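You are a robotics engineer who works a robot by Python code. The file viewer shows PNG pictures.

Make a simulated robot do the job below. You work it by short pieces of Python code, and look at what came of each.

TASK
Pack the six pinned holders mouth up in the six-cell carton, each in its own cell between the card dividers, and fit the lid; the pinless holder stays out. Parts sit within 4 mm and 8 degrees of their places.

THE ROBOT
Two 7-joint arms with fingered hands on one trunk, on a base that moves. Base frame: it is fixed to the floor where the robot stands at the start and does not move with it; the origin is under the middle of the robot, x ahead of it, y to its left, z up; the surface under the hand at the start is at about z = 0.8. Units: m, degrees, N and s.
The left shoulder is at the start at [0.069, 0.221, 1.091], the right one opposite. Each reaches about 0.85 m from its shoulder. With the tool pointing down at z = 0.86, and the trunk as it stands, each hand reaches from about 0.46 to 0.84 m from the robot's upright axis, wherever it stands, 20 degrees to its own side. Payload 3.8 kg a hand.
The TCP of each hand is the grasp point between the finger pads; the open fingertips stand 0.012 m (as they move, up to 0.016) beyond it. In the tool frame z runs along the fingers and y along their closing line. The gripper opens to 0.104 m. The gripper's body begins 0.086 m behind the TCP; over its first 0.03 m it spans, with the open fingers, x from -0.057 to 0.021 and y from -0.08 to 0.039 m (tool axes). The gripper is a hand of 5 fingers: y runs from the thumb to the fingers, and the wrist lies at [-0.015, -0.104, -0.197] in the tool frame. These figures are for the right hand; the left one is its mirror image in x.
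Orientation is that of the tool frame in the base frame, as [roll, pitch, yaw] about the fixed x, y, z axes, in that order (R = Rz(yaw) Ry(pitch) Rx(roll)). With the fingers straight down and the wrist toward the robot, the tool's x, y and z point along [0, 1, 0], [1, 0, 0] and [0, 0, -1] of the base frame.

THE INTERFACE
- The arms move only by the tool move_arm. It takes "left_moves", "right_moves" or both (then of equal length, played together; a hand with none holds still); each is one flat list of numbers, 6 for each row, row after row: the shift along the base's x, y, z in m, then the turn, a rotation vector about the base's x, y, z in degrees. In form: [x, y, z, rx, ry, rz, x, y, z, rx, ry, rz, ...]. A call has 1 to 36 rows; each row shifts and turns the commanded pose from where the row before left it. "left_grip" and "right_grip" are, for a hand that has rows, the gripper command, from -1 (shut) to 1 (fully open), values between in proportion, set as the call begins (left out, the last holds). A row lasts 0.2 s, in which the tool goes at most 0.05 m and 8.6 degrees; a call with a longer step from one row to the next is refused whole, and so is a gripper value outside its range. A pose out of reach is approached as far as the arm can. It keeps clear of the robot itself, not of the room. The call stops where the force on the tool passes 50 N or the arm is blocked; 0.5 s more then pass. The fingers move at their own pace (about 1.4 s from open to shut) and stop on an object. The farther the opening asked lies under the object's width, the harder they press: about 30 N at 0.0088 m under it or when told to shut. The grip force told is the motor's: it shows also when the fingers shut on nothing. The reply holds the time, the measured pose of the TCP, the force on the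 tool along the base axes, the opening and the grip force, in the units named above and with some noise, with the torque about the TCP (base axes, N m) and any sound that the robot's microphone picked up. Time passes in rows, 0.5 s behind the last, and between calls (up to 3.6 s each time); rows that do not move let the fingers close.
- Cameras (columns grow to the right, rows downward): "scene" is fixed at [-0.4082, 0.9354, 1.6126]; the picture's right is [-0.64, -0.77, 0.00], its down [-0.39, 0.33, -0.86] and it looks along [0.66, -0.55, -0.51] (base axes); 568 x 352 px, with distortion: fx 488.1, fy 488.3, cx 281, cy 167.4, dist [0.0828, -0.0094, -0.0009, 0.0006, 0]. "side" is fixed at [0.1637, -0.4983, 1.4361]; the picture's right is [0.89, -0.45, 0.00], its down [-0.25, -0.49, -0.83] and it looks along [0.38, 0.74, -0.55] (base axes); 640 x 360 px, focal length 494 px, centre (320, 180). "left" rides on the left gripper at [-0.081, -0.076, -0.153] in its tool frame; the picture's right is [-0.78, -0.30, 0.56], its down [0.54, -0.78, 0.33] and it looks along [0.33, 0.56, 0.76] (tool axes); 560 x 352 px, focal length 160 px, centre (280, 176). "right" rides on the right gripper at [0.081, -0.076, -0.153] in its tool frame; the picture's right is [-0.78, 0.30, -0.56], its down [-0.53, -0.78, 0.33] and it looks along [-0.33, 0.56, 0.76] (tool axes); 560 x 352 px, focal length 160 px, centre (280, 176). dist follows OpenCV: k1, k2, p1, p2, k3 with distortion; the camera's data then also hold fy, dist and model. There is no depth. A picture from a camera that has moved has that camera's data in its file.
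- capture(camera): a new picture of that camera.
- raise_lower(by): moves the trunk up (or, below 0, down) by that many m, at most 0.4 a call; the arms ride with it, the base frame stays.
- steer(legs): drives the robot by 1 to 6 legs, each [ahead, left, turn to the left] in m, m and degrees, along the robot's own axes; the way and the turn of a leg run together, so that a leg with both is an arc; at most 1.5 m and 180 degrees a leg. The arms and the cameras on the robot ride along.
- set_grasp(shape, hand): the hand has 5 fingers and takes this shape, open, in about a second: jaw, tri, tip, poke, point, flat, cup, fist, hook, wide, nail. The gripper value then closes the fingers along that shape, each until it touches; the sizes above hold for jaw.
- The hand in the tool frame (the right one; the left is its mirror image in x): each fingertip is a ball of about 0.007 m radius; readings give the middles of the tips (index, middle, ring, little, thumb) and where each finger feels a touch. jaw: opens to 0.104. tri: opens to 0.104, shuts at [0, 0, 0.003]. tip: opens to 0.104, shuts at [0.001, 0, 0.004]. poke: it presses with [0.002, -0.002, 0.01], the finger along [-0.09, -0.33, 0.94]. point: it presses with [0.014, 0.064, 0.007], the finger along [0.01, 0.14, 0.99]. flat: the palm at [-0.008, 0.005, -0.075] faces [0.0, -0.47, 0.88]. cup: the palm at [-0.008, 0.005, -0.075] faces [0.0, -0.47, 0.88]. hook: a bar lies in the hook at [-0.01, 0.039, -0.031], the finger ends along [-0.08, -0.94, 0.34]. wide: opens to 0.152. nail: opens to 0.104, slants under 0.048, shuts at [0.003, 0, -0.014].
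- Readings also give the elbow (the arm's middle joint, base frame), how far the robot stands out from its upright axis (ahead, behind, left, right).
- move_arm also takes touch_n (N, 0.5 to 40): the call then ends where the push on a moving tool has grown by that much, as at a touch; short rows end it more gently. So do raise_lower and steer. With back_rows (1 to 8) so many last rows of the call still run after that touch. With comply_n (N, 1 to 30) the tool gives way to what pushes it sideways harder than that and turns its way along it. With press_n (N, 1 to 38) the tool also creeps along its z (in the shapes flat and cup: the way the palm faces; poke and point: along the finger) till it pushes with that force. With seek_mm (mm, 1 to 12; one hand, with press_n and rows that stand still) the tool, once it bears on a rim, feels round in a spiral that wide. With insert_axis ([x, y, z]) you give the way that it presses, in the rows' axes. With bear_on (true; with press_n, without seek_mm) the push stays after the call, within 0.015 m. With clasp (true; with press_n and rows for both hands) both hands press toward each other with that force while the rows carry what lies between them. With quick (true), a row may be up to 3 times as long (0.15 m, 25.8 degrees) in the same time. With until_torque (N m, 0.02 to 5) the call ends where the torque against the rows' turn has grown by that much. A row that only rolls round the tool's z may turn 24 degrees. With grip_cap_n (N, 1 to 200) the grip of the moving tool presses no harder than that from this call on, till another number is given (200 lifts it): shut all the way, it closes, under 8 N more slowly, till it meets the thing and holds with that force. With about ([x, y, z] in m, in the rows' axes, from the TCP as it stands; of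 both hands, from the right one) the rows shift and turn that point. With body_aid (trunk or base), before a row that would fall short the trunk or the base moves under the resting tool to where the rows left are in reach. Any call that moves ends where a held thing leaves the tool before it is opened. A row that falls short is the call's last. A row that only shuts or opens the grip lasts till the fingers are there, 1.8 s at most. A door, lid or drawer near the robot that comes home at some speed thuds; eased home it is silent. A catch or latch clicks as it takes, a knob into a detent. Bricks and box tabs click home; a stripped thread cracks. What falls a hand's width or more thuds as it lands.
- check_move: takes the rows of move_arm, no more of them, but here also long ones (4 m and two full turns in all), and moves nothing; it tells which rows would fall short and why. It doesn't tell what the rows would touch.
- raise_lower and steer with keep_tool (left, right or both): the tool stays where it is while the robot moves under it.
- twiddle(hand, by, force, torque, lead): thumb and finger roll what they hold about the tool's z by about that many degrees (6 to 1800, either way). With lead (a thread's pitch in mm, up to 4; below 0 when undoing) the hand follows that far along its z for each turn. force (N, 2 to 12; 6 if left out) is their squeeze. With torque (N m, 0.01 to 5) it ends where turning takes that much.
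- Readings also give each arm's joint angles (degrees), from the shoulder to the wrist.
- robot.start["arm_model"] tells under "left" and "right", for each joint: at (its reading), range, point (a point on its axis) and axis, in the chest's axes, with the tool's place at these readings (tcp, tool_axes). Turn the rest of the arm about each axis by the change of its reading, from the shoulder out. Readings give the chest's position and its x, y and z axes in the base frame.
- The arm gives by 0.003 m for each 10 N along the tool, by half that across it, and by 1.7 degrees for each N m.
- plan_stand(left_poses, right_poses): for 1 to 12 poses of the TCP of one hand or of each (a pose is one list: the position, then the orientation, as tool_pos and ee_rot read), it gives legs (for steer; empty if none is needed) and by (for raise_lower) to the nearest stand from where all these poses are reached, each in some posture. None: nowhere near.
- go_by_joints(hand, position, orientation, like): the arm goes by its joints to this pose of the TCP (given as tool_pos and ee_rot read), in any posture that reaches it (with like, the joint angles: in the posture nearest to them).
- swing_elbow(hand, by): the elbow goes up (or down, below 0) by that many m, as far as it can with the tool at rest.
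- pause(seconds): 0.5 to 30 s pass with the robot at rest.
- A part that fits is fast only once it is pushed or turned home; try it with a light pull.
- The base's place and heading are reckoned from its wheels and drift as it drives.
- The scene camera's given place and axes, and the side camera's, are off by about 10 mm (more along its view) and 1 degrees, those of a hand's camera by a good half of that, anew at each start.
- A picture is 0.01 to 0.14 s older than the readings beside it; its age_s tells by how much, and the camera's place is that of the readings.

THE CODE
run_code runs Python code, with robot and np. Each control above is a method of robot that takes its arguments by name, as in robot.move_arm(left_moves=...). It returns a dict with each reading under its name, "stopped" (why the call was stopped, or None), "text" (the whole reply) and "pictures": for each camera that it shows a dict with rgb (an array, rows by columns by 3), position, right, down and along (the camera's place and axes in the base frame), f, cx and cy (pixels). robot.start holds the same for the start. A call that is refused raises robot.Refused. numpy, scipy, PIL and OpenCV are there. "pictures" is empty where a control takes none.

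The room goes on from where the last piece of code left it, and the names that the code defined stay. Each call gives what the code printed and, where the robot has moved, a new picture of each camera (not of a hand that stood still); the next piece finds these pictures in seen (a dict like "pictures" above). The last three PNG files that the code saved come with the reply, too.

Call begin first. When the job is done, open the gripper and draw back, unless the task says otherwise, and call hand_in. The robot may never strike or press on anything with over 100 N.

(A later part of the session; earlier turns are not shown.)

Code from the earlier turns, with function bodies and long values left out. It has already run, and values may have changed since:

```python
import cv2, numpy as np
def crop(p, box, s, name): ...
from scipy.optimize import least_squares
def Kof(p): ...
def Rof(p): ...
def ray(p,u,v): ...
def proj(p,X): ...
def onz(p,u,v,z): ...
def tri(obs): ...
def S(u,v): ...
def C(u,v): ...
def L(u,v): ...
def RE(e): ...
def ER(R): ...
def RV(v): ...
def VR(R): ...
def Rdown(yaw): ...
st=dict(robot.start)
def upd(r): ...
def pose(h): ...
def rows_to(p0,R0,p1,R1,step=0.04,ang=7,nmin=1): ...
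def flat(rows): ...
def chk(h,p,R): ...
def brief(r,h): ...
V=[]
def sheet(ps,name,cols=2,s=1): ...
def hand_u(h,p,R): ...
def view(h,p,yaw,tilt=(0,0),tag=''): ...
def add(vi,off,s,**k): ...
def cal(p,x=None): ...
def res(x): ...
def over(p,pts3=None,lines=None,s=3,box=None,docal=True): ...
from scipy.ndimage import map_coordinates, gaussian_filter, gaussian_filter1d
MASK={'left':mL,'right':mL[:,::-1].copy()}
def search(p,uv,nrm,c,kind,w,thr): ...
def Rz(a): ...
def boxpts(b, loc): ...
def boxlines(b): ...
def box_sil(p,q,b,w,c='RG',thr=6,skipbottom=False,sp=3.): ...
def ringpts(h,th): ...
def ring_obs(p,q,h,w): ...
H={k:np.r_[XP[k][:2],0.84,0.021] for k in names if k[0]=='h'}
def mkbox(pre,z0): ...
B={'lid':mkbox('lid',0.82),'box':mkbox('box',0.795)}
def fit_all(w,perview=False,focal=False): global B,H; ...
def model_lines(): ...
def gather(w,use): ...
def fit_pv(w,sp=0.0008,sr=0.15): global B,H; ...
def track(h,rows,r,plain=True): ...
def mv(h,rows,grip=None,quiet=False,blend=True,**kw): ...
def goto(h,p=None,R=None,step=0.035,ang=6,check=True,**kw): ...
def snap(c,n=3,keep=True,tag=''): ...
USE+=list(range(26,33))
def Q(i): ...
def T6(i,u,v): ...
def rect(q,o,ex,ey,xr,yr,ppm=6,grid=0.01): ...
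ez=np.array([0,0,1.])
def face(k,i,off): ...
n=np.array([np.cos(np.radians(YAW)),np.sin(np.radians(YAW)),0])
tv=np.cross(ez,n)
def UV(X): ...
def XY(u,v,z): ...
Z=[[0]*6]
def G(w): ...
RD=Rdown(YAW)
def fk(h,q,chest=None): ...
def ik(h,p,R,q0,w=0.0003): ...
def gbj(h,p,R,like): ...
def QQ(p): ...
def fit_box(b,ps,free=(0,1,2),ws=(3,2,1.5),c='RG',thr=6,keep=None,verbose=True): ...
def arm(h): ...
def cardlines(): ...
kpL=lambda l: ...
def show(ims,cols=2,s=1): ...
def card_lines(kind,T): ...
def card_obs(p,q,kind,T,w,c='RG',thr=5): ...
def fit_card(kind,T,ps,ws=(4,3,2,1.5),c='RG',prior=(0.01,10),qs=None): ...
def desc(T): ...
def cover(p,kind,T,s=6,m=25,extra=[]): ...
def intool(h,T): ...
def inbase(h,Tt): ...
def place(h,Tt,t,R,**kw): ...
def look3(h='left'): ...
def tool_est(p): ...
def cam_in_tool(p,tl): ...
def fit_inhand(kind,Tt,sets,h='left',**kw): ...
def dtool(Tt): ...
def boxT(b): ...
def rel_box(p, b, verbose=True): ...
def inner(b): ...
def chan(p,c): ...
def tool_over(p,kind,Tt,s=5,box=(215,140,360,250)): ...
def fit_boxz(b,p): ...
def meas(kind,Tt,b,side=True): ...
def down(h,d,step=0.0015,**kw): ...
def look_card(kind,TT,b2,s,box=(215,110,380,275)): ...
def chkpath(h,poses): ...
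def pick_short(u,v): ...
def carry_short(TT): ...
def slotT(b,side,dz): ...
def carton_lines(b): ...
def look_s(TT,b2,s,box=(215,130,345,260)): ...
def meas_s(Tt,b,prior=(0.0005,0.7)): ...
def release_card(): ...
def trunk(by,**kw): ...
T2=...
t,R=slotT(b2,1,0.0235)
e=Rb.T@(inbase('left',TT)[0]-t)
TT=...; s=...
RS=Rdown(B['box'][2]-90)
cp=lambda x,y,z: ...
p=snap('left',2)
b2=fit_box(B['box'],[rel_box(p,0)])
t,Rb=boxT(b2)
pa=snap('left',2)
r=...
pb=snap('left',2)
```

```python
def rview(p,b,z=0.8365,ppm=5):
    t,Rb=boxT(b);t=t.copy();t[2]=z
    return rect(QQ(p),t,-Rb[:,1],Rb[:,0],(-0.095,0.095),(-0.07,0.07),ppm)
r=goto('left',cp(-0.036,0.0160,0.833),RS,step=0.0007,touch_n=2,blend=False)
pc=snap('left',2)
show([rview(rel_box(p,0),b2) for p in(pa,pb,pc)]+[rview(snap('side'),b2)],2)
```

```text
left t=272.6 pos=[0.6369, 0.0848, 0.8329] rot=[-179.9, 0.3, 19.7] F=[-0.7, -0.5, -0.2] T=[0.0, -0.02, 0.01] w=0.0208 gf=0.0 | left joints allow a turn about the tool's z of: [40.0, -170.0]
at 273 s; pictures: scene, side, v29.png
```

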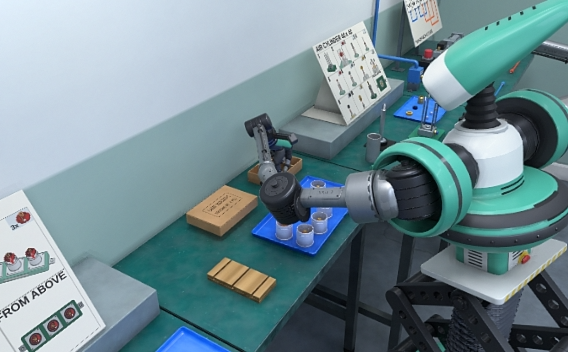

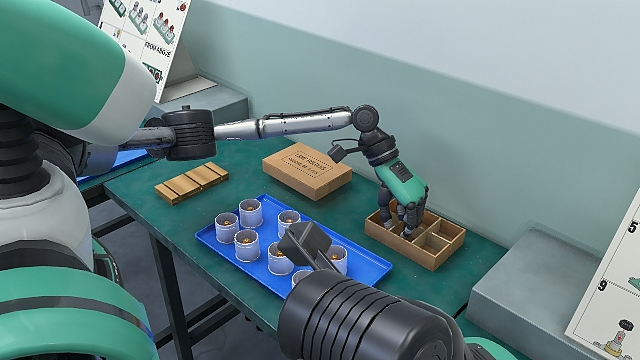

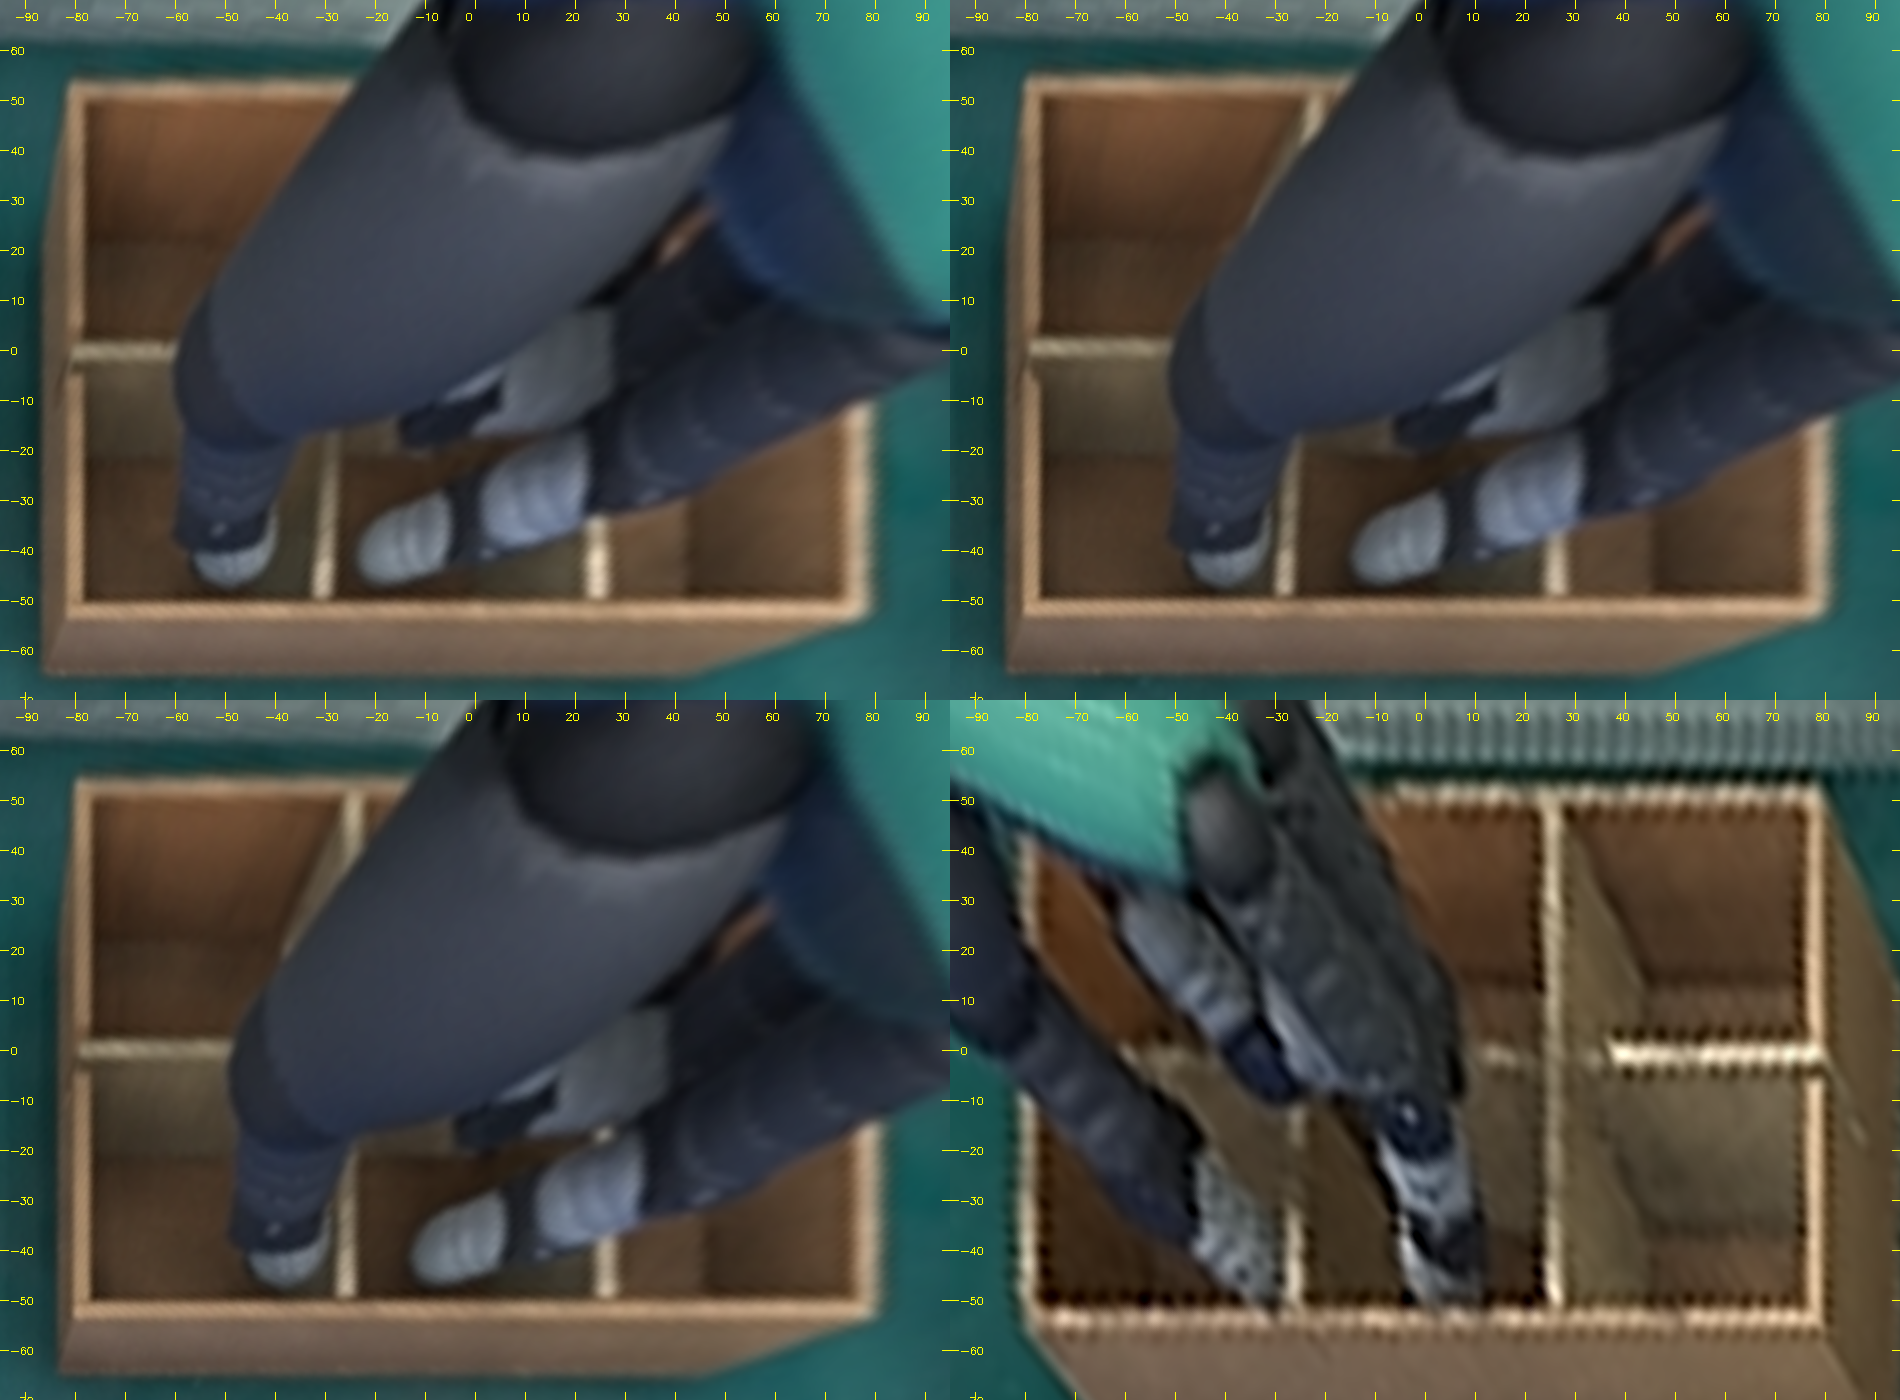

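```python
r=goto('left',cp(-0.036,0.0154,0.833),RS,step=0.0007,touch_n=2,blend=False,quiet=True)
goto('left',cp(-0.036,0.024,0.833),RS,step=0.002,blend=False,quiet=True)
goto('left',cp(-0.036,0.024,0.89),RS,step=0.012,quiet=True)
goto('left',XY(0.63,-0.07,0.91),Rdown(-30),quiet=True)
goto('left',XY(0.655,-0.02,0.90),RD,quiet=True);arm('left')
ps=look3()
for p in ps: fit_box(B['box'],[p])
B['box']=fit_box(B['box'],ps[:2])
show([rview(p,B['box']) for p in ps[:2]],2)
```

```text
left q [81.2, 41.6, -62.4, 96.8, 42.1, -89.2, 63.9] elbow [0.2954, 0.395, 1.0225]
uv [ 665.7473 -137.0069] yaw 19.63 size [108.0194 161.3042] z [800.7799 837.384 ] n 121 mad 0.25
uv [ 664.8841 -137.6405] yaw 19.70 size [108.0194 161.3042] z [800.7799 837.384 ] n 85 mad 0.32
uv [ 666.901 -137.89 ] yaw 19.82 size [108.0194 161.3042] z [800.7799 837.384 ] n 28 mad 0.19
uv [ 665.628  -137.0663] yaw 19.69 size [108.0194 161.3042] z [800.7799 837.384 ] n 206 mad 0.25
at 280 s; pictures: scene, left, side, v30.png
```

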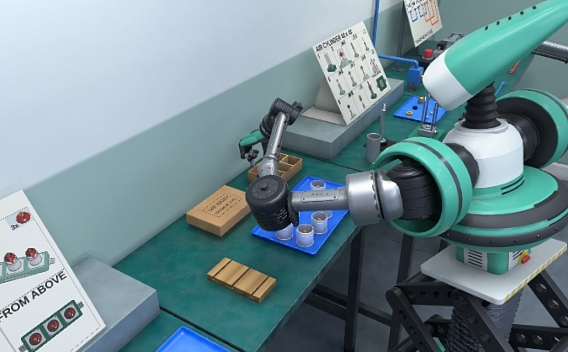

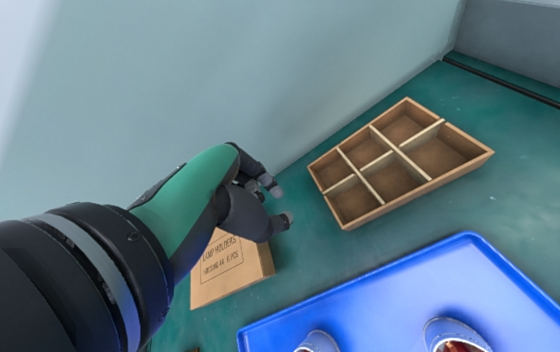

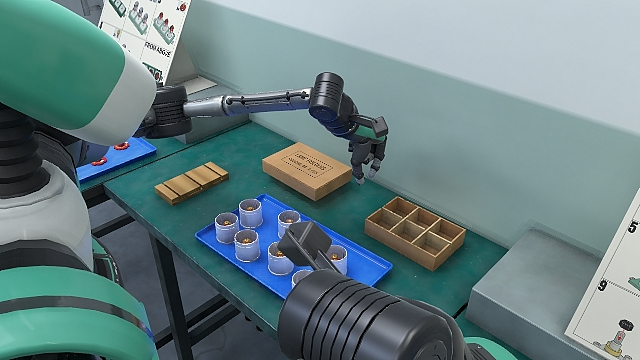

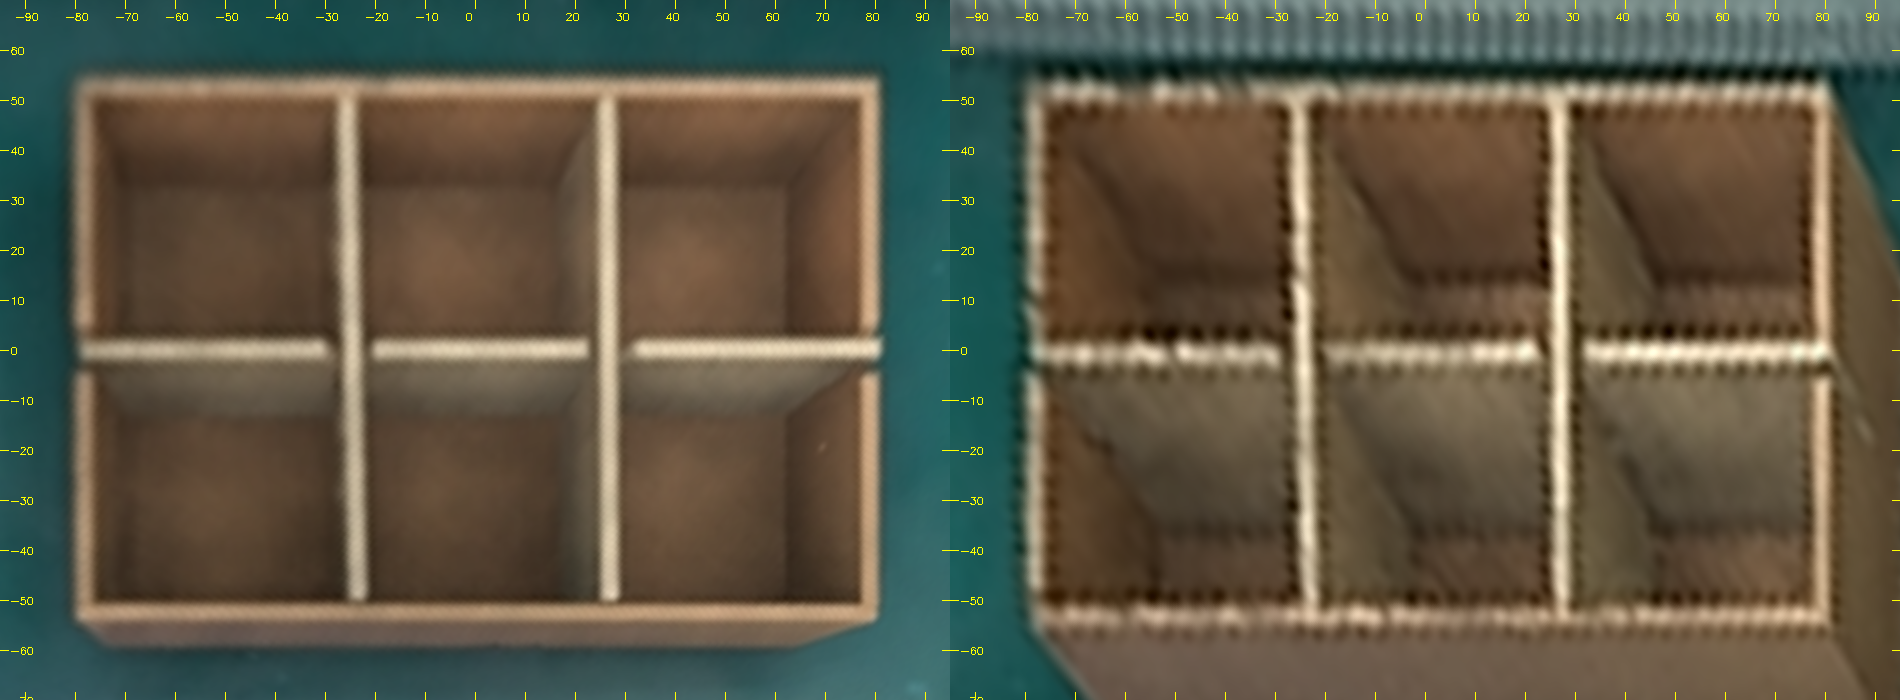

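```python
ims=[]
for k in sorted(H):
    c=np.r_[H[k][:2],0.832];cand=[]
    for i,p in enumerate(V):
        if p['cam']!='left' : continue
        q=Q(i);d=c-q['position'];uv=proj(q,c)
        if d@q['along']<0.03 or not(25<uv[0]<535 and 20<uv[1]<332) or MASK['left'][int(uv[1]),int(uv[0])]: continue
        ang=np.degrees(np.arccos(-d[2]/np.linalg.norm(d)))
        if ang<42: cand.append((d@q['along'],i))
    cand.sort()
    for _,i in (cand[:1]+cand[len(cand)//2:len(cand)//2+1]):
        im=rect(Q(i),c,-tv,n,(-0.035,0.035),(-0.035,0.035),4,0);cv2.putText(im,k+' v'+str(i),(5,20),0,0.7,(255,255,0),2);ims.append((len(ims)%2,im))
show([im for j,im in ims if j==0]+[im for j,im in ims if j==1],7)
def prof(i,k):
    q=Q(i);c=np.r_[H[k][:2],0.8475];d=c-q['position'];d[2]=0;d/=np.linalg.norm(d)
    return rect(q,c,np.cross(d,ez),ez,(-0.035,0.035),(-0.075,0.025),7,0.005)
iv=[i for i,p in enumerate(V) if p['cam']=='left' and abs(UV(p['tp'])[0]-0.4088)<0.003][0]
show([prof(iv,'h1'),prof(iv,'h2'),prof(3,'h7'),prof(31,'h2')],4)
```

```text
at 280 s; pictures: v31.png, v32.png
```

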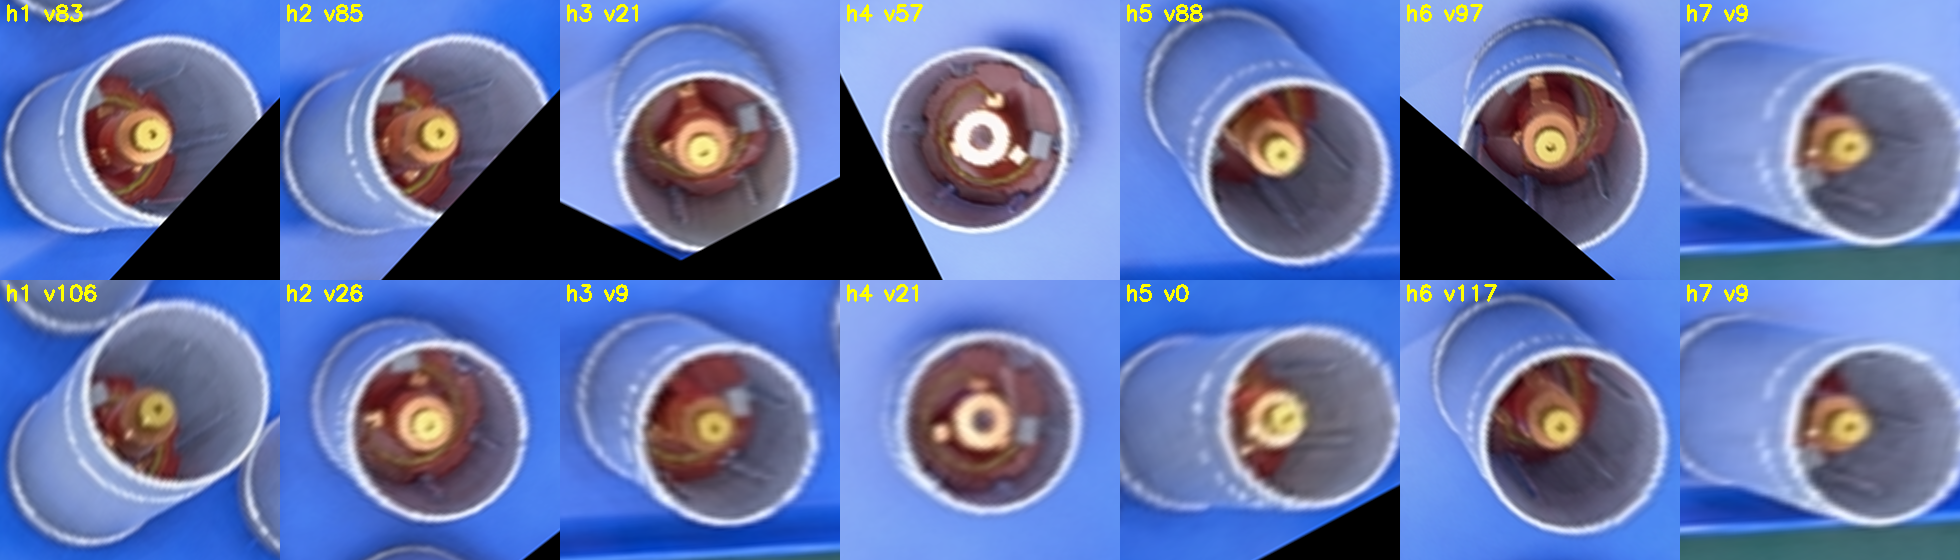

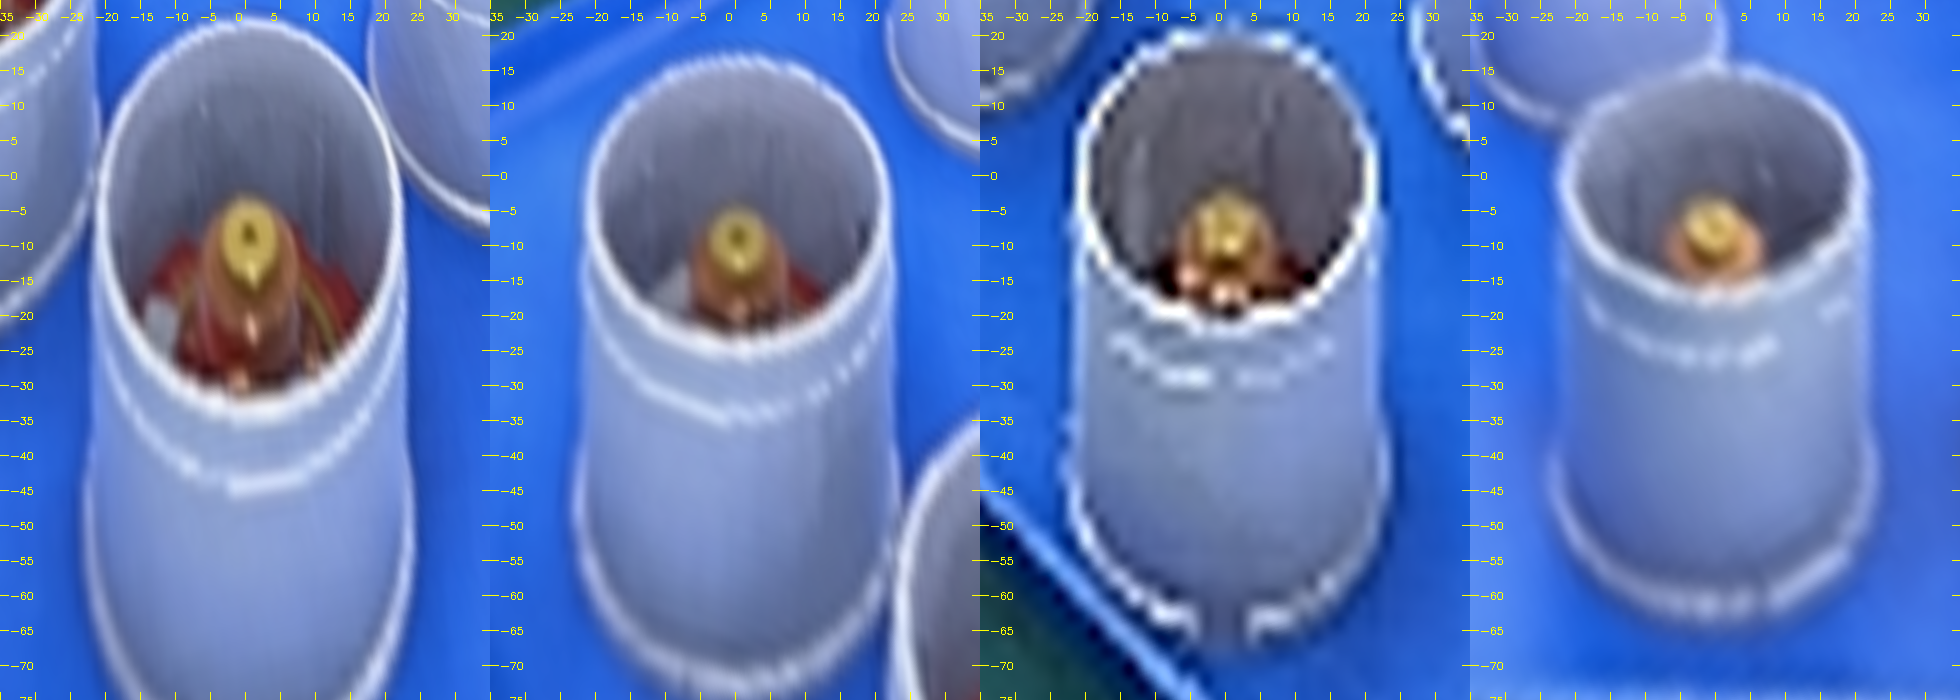

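```python
def arc_obs(p,q,T,r,z,w,near=False,thr=6,nth=72,mask=None):
    t,R=T;th=np.linspace(0,2*np.pi,nth,endpoint=False)
    if near:
        cl=R.T@(q['position']-t);a0=np.arctan2(cl[1],cl[0]);th=a0+np.radians(np.linspace(-near,near,int(near/2.5)))
    P_=lambda th:np.stack([r*np.cos(th),r*np.sin(th),z+0*th],-1)
    loc=P_(th);X=loc@R.T+t
    if np.min((X-q['position'])@q['along'])<0.03: return loc[:0],np.zeros((0,2)),np.zeros((0,2))
    uv=proj(q,X);tg=proj(q,P_(th+0.01)@R.T+t)-uv;tg/=np.linalg.norm(tg,axis=1)[:,None];nr=np.stack([-tg[:,1],tg[:,0]],1)
    pp=p
    if mask is not None: chan(p,'R');pp=dict(p);pp['mask']=mask
    f,ok=search(pp,uv,nr,'R','ridge',w,thr)
    ok&=map_coordinates(chan(p,'B'),[f[:,1],f[:,0]],order=1,mode='nearest')>110
    return loc[ok],f[ok],nr[ok]
for nm,x0 in(('flange',[0.0226,-0.042]),('band',[0.0217,-0.008])):
    x=np.array(x0)
    for w in(2.5,1.5):
        O=[]
        for i in USE:
            if V[i]['cam'] not in('left','side'): continue
            q=Q(i)
            for k in H:
                d=H[k][:3]-q['position']
                if np.linalg.norm(d[:2])/-d[2]<0.45: continue
                l,f,nr=arc_obs(V[i],q,(H[k][:3],np.eye(3)),x[0],x[1],w,near=85)
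                if len(l)>5: O.append((q,k,l/[x[0],x[0],x[1]],f,nr))
        s_=least_squares(lambda x:np.concatenate([((proj(q,l*[x[0],x[0],x[1]]+H[k][:3])-f)*nr).sum(1) for q,k,l,f,nr in O]),x,loss='cauchy',f_scale=0.4,x_scale=0.001);x=s_.x
    print(nm,x*1000,len(s_.fun),np.median(np.abs(s_.fun))*1.48)
    if nm=='flange': FL=x
    else: BD=x
def clear(k,yaw,left):
    R=Rdown(yaw);tips=np.array([[-.0085,.036,0],[.0085,.036,0],[0,-.038,0]])@R.T+H[k][:3]
    return min([np.linalg.norm(tp[:2]-H[j][:2])-0.022-0.008 for tp in tips for j in left if j!=k])
left_=list(H)
for k in['h2','h1','h3','h5','h6','h7']:
    print(k,[(y,round(clear(k,y,left_)*1000)) for y in(-90,-75,-60,-45,-30,-15)]);left_.remove(k)
    for y in(-60,-40,-25): print('   ',y,chkpath('left',[(XY(0.58,0.05,0.92),Rdown(y)),(np.r_[H[k][:2],0.91],Rdown(y)),(np.r_[H[k][:2],0.845],Rdown(y))])[:110])
```

```text
flange [ 22.4092 -39.8504] 1290 0.17638492640764347
band [21.7682 -7.3703] 793 0.22092929729524208
h2 [(-90, 20), (-75, 22), (-60, 22), (-45, 22), (-30, 19), (-15, 9)]
    -60 every row is in reach
    -40 every row is in reach
    -25 every row is in reach
h1 [(-90, 0), (-75, 2), (-60, 1), (-45, 4), (-30, 12), (-15, 21)]
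    -60 every row is in reach
    -40 left hand would fall short: row 2, 3 (row 2: joint 4 at its end (1 is at the shoulder); short by 0.018 m and 0
    -25 left hand would fall short: row 2, 3 (row 2: joint 4 at its end (1 is at the shoulder); short by 0.045 m and 0
h3 [(-90, 10), (-75, 6), (-60, 6), (-45, 6), (-30, 7), (-15, 13)]
    -60 every row is in reach
    -40 left hand would fall short: row 2, 3 (row 2: joint 4 at its end (1 is at the shoulder); short by 0.021 m and 0
    -25 left hand would fall short: row 2, 3 (row 2: joint 4 at its end (1 is at the shoulder); short by 0.042 m and 0
h5 [(-90, 19), (-75, 19), (-60, 20), (-45, 25), (-30, 31), (-15, 30)]
    -60 every row is in reach
    -40 every row is in reach
    -25 every row is in reach
h6 [(-90, 36), (-75, 46), (-60, 55), (-45, 47), (-30, 38), (-15, 28)]
    -60 every row is in reach
    -40 every row is in reach
    -25 every row is in reach
h7 [(-90, 103), (-75, 108), (-60, 115), (-45, 124), (-30, 134), (-15, 134)]
    -60 every row is in reach
    -40 every row is in reach
    -25 every row is in reach
at 280 s; pictures: scene, side
```

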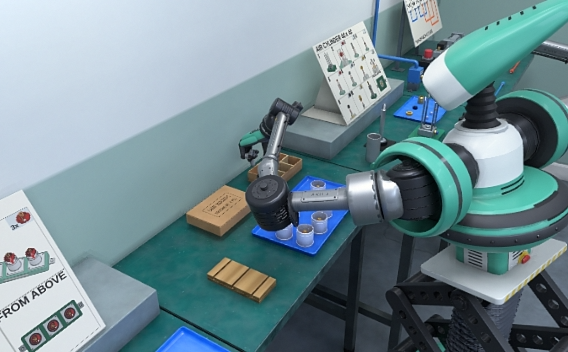

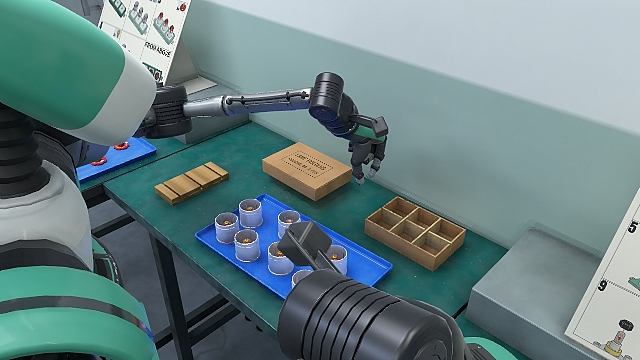

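```python
NOM=np.zeros((352,560),np.uint8)
def holder_lines(T):
    th=np.linspace(0,2*np.pi,49);out=[]
    for r,z in((0.0207,0),(FL[0],FL[1])): out.append(np.stack([r*np.cos(th),r*np.sin(th),z+0*th],-1)@T[1].T+T[0])
    return out
def fit_holder(T0,ps,qs,ws=(3,2,1.5),prior=(0.003,0.002,2.0),flange=True,verbose=True):
    x=np.zeros(5);mk=lambda x:(T0[0]+x[:3],T0[1]@RV([x[3],x[4],0]))
    for w in ws:
        O=[]
        for p,q in zip(ps,qs):
            m=NOM if p['cam'] in('left','right','none') else None
            O.append((q,arc_obs(p,q,mk(x),0.0207,0,w,thr=14,mask=m)))
            if flange:
                O.append((q,arc_obs(p,q,mk(x),FL[0],FL[1],w,near=85,thr=6,mask=m)))
        def res(x):
            t,R=mk(x)
            return np.concatenate([((proj(q,l@R.T+t)-f)*nr).sum(1) for q,(l,f,nr) in O if len(l)]+[x[:2]/prior[0]*.3,x[2:3]/prior[1]*.3,x[3:]/prior[2]*.3])
        s_=least_squares(res,x,loss='cauchy',f_scale=max(0.3,w/5),x_scale=[.001]*3+[1]*2);x=s_.x
    if verbose: print('  n',[len(o[0]) for q,o in O],'mad %.2f'%(np.median(np.abs(s_.fun))*1.48),'d',x[:3]*1000,x[3:])
    return mk(x)
def hover(k,yaw):
    R=Rdown(yaw);c=H[k][:3]
    r=goto('left',np.r_[c[:2],0.915],R,quiet=True)
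    if r is None: return None
    r=goto('left',np.r_[c[:2],0.872],R,quiet=True,step=0.015);arm('left')
    if r is None: return None
    p=snap('left',2);pp=rel_box(p,0)
    T=fit_holder((c,np.eye(3)),[pp],[cal(pp)],prior=(0.003,0.0007,0.01))
    return T,pp
upd(robot.set_grasp(shape='tri',hand='left'))
mv('left',Z,grip=G(0.056),quiet=True)
goto('left',XY(0.58,-0.05,0.92),Rdown(-25),quiet=True)
T,pp=hover('h6',-45)
show([over(pp,lines=holder_lines(T),s=7,box=(230,140,350,260)),over(pp,s=7,box=(230,140,350,260))],2)
```

```text
left q [72.7, 50.1, -62.0, 119.6, 64.5, -67.7, 19.4] elbow [0.257, 0.4297, 1.0065]
  n [69, 34] mad 0.12 d [ 1.3589  0.2686 -0.2574] [ 0.0001 -0.0012]
at 287 s; pictures: scene, left, side, v33.png
```

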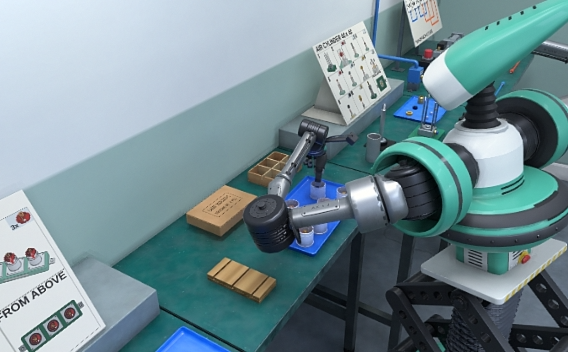

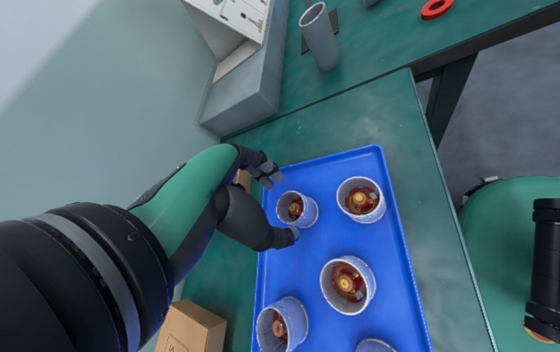

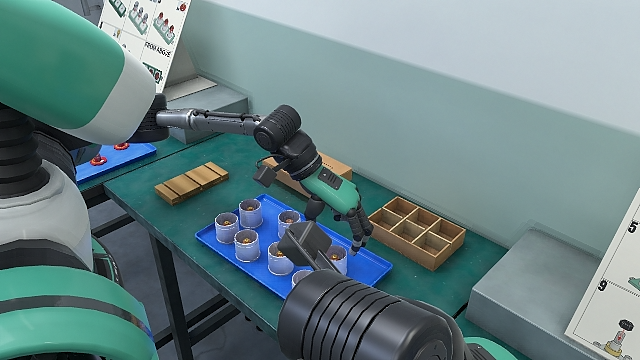

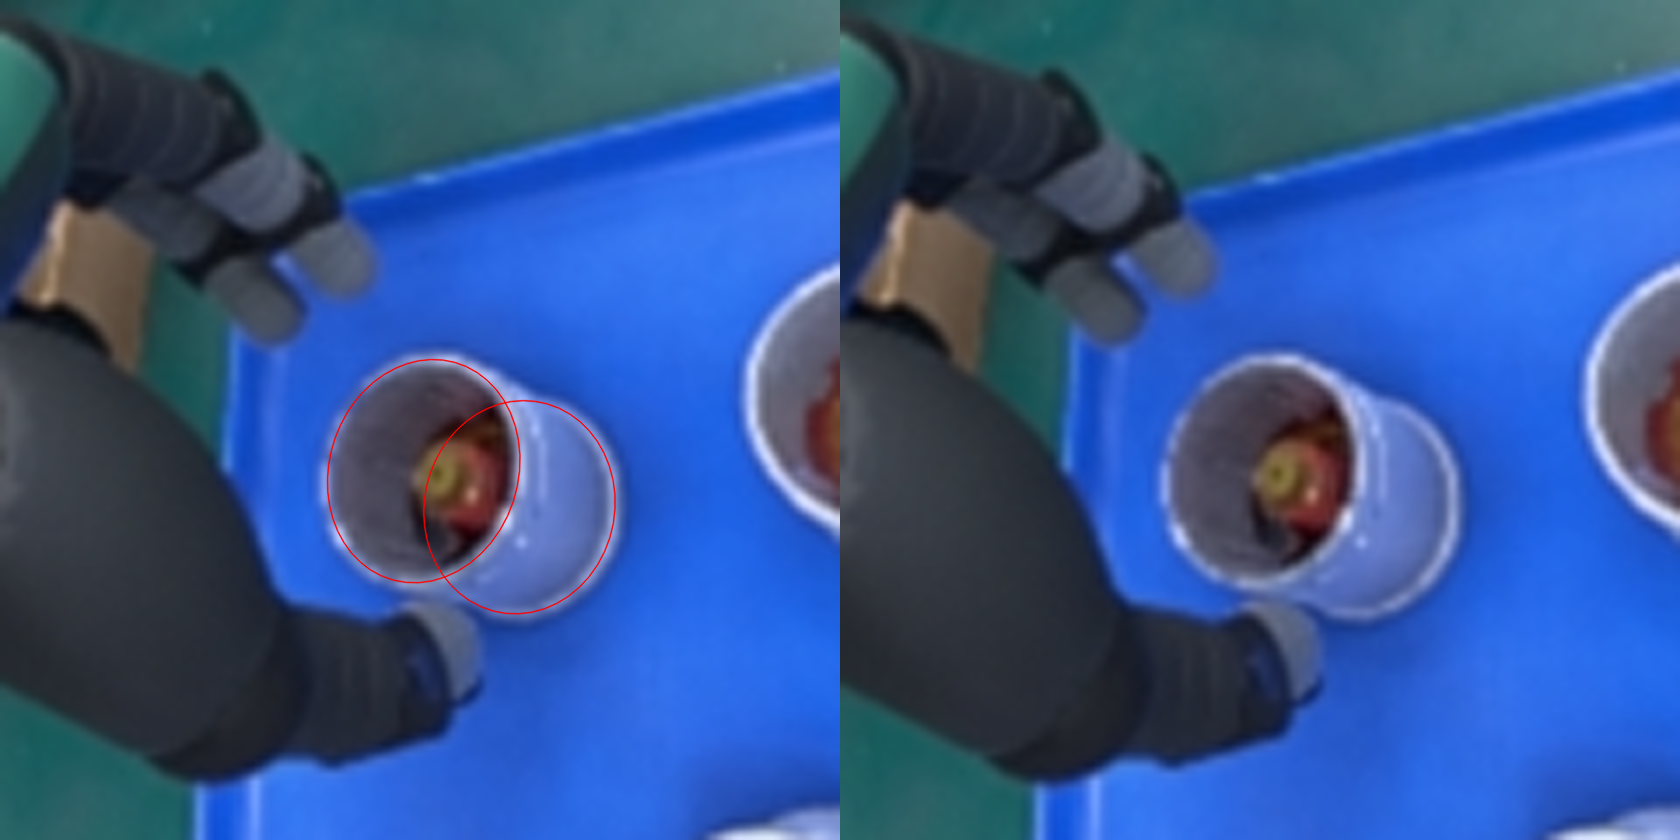

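```python
def in_hand_holder(Tt,prior=(0.003,0.002,3.0)):
    p=snap('left',2);q=cam_in_tool(p,(None,None,'left'))
    Tt=fit_holder(Tt,[p],[q],prior=prior)
    print('  in hand: rim',Tt[0]*1000,'axis',np.degrees(Tt[1][:2,2]),'foot',(Tt[0]+Tt[1]@[0,0,-0.043])*1000)
    return Tt,p
def hover_tool(p,Tt,extra=[],s=7,box=(230,140,350,260)):
    return over(rel_box(p,0),lines=holder_lines((p['cp']+p['cR']@Tt[0],p['cR']@Tt[1]))+extra,s=s,box=box)
def grab(T,yaw,zg=0.8445):
    R=Rdown(yaw);c=T[0]-R@[0,0.0006,0]
    goto('left',np.r_[c[:2],0.866],R,quiet=True,blend=False)
    r=goto('left',np.r_[c[:2],zg],R,step=0.004,touch_n=2.5,blend=False,quiet=True)
    if r['stopped']: return None
    mv('left',Z,grip=G(0.048),quiet=True)
    r=mv('left',Z,grip=-1,grip_cap_n=10)
    Tt=intool('left',(T[0],np.eye(3)))
    Tt,pa=in_hand_holder(Tt)
    r=goto('left',np.r_[c[:2],zg+0.012],R,step=0.004,quiet=True)
    r=goto('left',np.r_[c[:2],0.915],R,step=0.015)
    if r['stopped']: return None
    Tt,pb=in_hand_holder(Tt)
    return Tt,pa,pb
res_=grab(T,-45)
if res_:
    TH,pa,pb=res_;print(st['left_fingertips'])
    r=upd(robot.pause(seconds=0.6));print(st['left_mean force'])
    ps_=snap('side')
    show([hover_tool(pa,TH),hover_tool(pb,TH),over(ps_,lines=holder_lines(inbase('left',TH)),s=7,box=(280,170,400,290))],2)
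```

```text
left t=291.5 pos=[0.4904, 0.069, 0.8431] rot=[180.0, 0.0, 45.0] F=[-0.4, -0.1, 0.6] T=[-0.02, 0.0, -0.02] w=0.0385 gf=10.3 meanF=[-0.21, -0.01, -0.01] | left_touch: [[-0.0069, 0.0221, 0.0039], [0.0054, 0.0209, 0.0041], -, -, [0.0007, -0.0214, 0.004]] | left joints allow a turn about the tool's z of: [190.0, -170.0]
  n [49, 31] mad 0.12 d [-0.6383 -1.6751 -0.505 ] [0.6228 0.0658]
  in hand: rim [-0.6383 -1.0751 -3.2971] axis [-0.3938  0.4869] foot [-0.3427 -1.4405 39.7004]
left t=293.8 pos=[0.4891, 0.069, 0.9143] rot=[180.0, 0.0, 45.0] F=[-0.3, 0.0, -0.3] T=[0.01, 0.0, 0.0] w=0.0357 gf=9.9 | left_touch: [[-0.0065, 0.021, 0.0027], [0.0061, 0.0205, 0.0047], -, -, [0.0006, -0.0216, 0.0039]] | left joints allow a turn about the tool's z of: [180.0, -150.0]
  n [40, 27] mad 0.09 d [-0.1085  0.5535 -0.2053] [ 0.9541 -0.2866]
  in hand: rim [-0.7468 -0.5216 -3.5024] axis [-1.271   0.9588] foot [ 0.207  -1.2411 39.481 ]
[[-0.0087, 0.0261, 0.0037], [0.0091, 0.0253, 0.0044], [0.0254, -0.0057, -0.0647], [0.0367, -0.0062, -0.0707], [0.0002, -0.0266, 0.0027]]
[-0.16, -0.03, 0.22]
at 294 s; pictures: scene, left, side, v34.png
```

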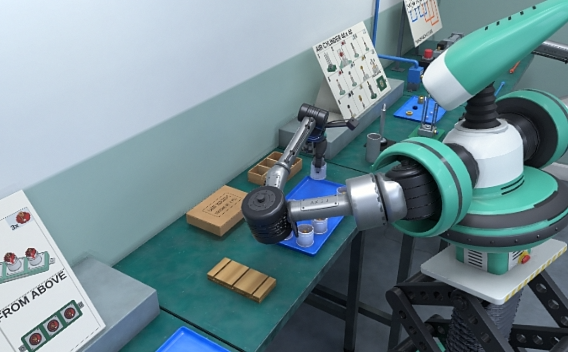

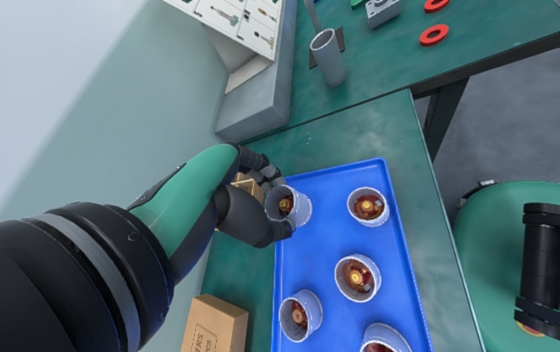

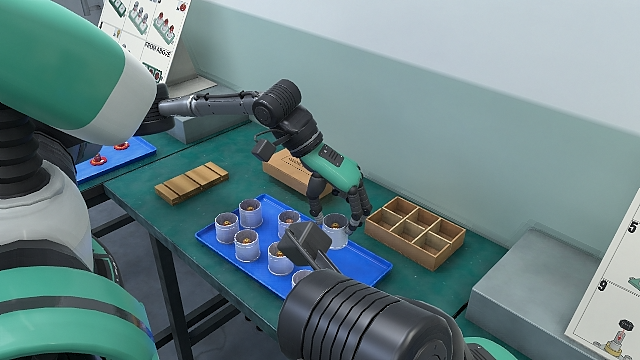

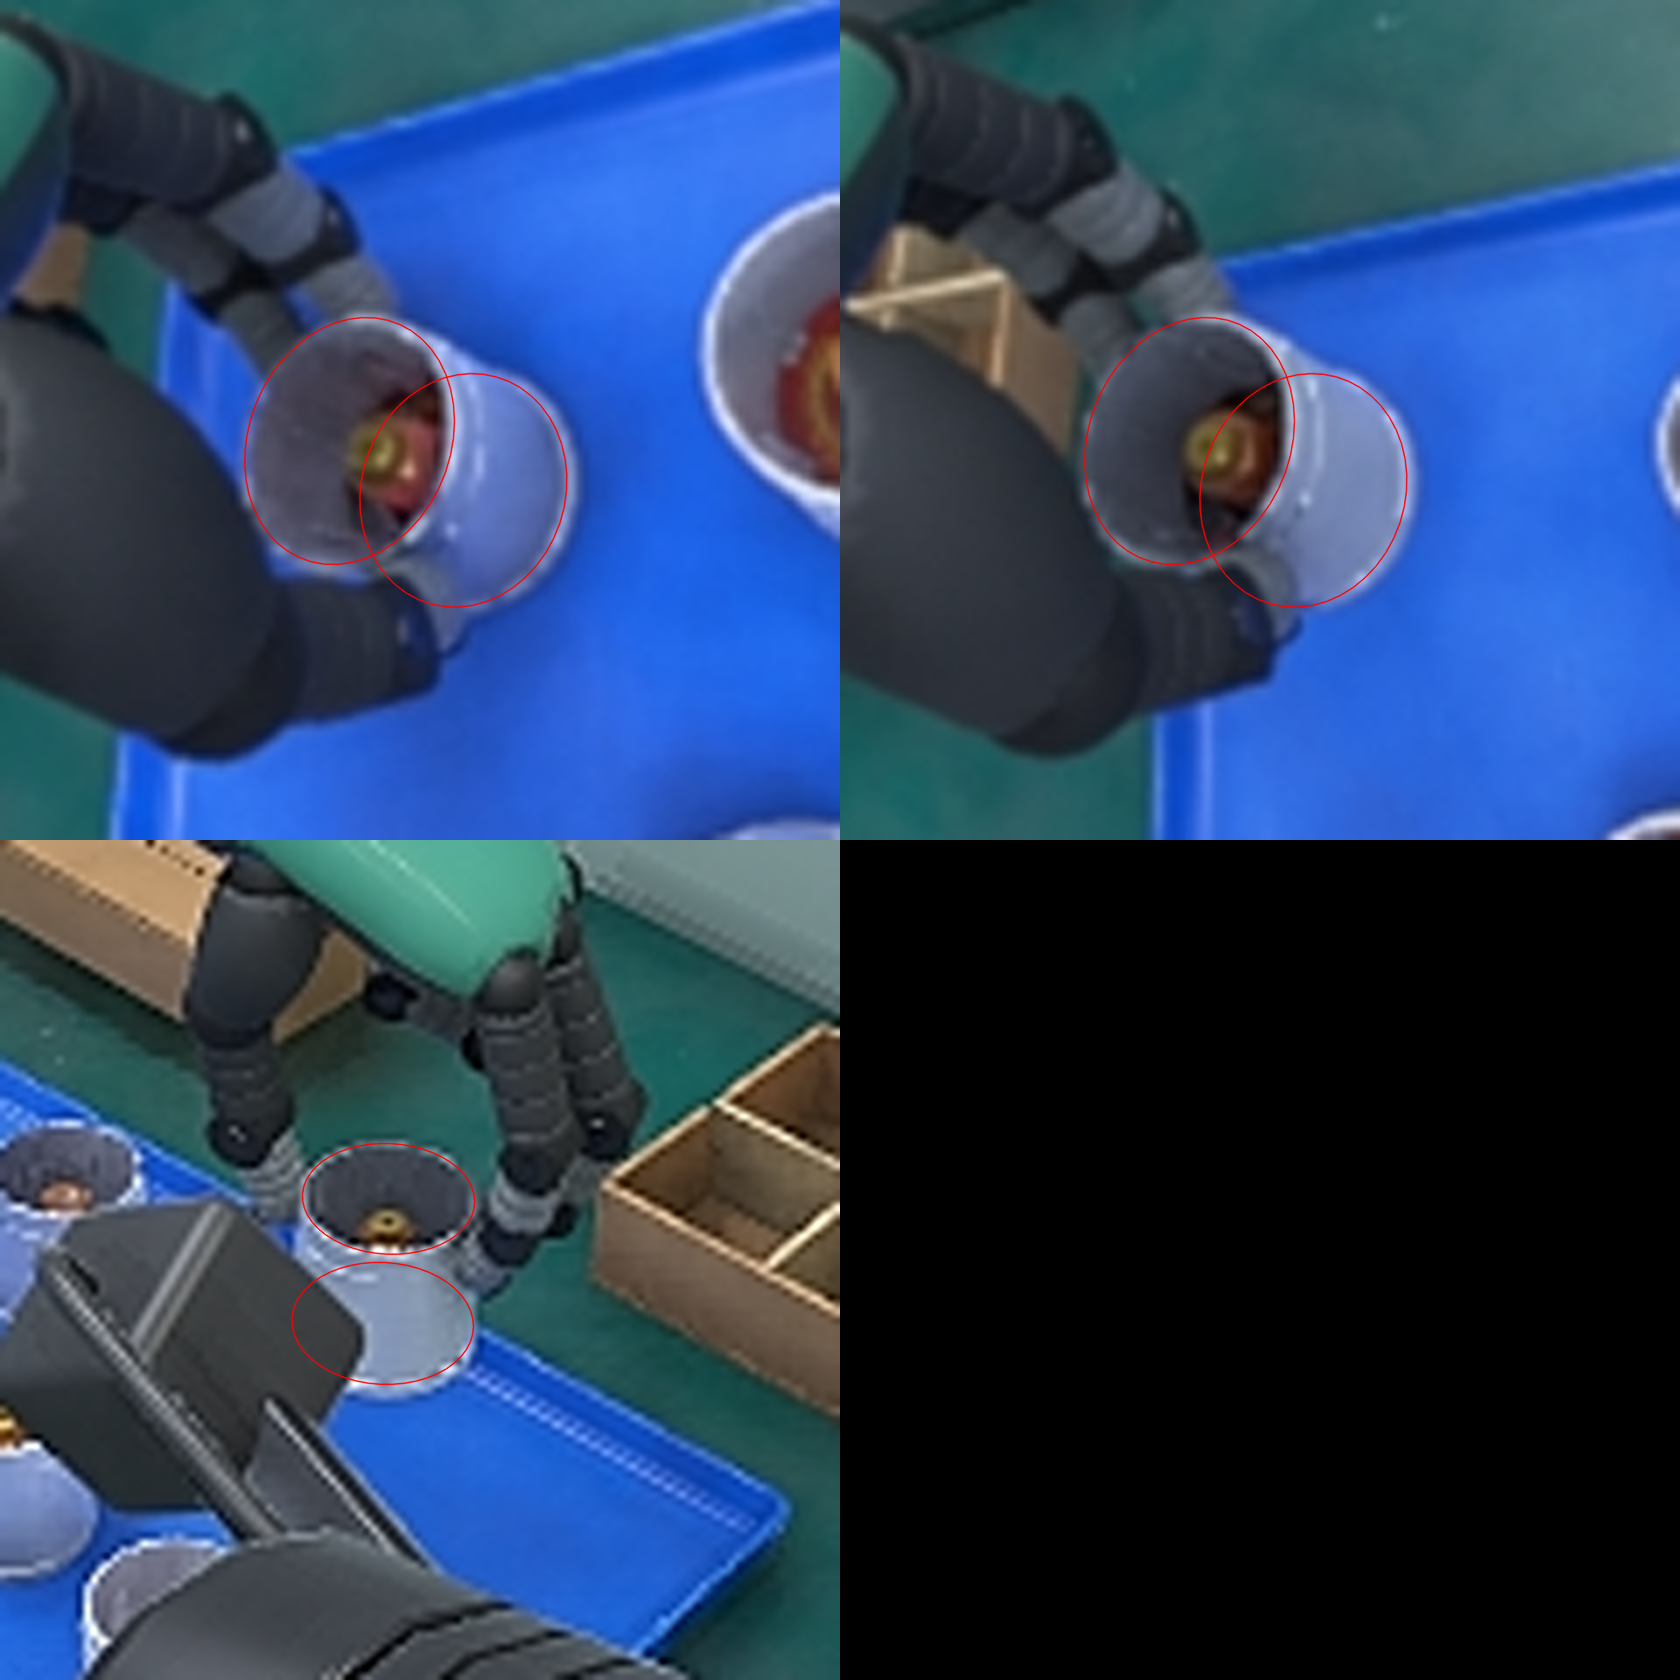

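```python
CELL={'nl':(-0.0262,0.0518),'fl':(0.0262,0.0518),'nm':(-0.0262,-0.0010),'fm':(0.0262,-0.0005),'nr':(-0.0262,-0.0524),'fr':(0.0262,-0.0524)}
FOOT=np.array([0,0,-0.043])
def cell_pt(b,c,dz=0):
    t,Rb=boxT(b);t=t.copy();t[2]=0.8374;return t+Rb@np.array([*CELL[c],dz])
def put_foot(Tt,X,yaw,**kw):
    R=Rdown(yaw);ax=R@Tt[1][:,2];w=np.cross(ax,ez);R=RV(np.degrees(w))@R
    return goto('left',X-R@(Tt[0]+Tt[1]@FOOT),R,**kw)
def foot(Tt): T=inbase('left',Tt);return T[0]+T[1]@FOOT
def cell_lines(b,c):
    t,Rb=boxT(b);t=t.copy();t[2]=0.8370;x,y=CELL[c]
    return [np.array([[x-.024,y-.024,0],[x+.024,y-.024,0],[x+.024,y+.024,0],[x-.024,y+.024,0],[x-.024,y-.024,0]])@Rb.T+t]
def meas_h(Tt,c,b):
    Tt,p=in_hand_holder(Tt,prior=(0.001,0.0005,1.0));pp=rel_box(p,0)
    b2=fit_box(b,[pp]);bz=fit_boxz(b,pp);Rb=Rz(b2[2]);e=Rb.T@(foot(Tt)-cell_pt(b2,c))
    print('  foot in cell',e*1000,' free-z carton',UV(boxT(bz)[0])*1000,'tilt',np.degrees(Rb.T@inbase('left',Tt)[1][:,2])[:2])
    return Tt,b2,p,e
def look_h(Tt,b2,p,c):
    s=snap('side',2)
    show([hover_tool(p,Tt,cell_lines(b2,c),8,(240,150,345,255)),over(p,s=8,box=(240,150,345,255)),over(s,lines=holder_lines(inbase('left',Tt))+cell_lines(B['box'],c),s=7,box=(355,170,475,275)),over(s,s=7,box=(355,170,475,275))],2)
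def to_cell(Tt,c):
    yw=B['box'][2]-45
    r=put_foot(Tt,cell_pt(B['box'],c,0.035),yw,quiet=True,step=0.025,ang=5)
    if r is None or r['stopped']: return None
    r=put_foot(Tt,cell_pt(B['box'],c,0.005),yw,quiet=True,step=0.008);arm('left')
    if r is None or r['stopped']: return None
    Tt,b2,p,e=meas_h(Tt,c,B['box'])
    put_foot(Tt,cell_pt(b2,c,0.0025),yw,quiet=True,step=0.002,blend=False)
    return meas_h(Tt,c,b2)
TH,b2,p,e=to_cell(TH,'nl');look_h(TH,b2,p,'nl')
```

```text
left q [79.0, 40.5, -61.4, 91.2, 61.2, -66.7, 20.4] elbow [0.2926, 0.3918, 1.0111]
  n [49, 31] mad 0.14 d [-0.175  -0.1874 -0.3299] [0.0081 0.2547]
  in hand: rim [-0.9219 -0.709  -3.8323] axis [-1.0966  1.1446] foot [-0.0989 -1.568  39.1513]
uv [ 666.0815 -136.9592] yaw 19.93 size [108.0194 161.3042] z [800.7799 837.384 ] n 62 mad 0.11
  foot in cell [-0.5652 -0.0484  5.1443]  free-z carton [ 665.9855 -136.7866  837.7032] tilt [0.2448 0.0056]
  n [51, 32] mad 0.19 d [ 0.4458 -0.148  -0.1595] [-0.4412  0.1183]
  in hand: rim [-0.476  -0.8569 -3.9918] axis [-0.7011  0.9163] foot [ 0.0501 -1.5446 38.9995]
uv [ 666.2184 -136.2721] yaw 19.91 size [108.0194 161.3042] z [800.7799 837.384 ] n 62 mad 0.14
  foot in cell [-0.0501 -0.6012  2.6493]  free-z carton [ 666.3178 -136.4251  837.1785] tilt [0.12   0.4406]
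at 298 s; pictures: scene, left, side, v35.png
```

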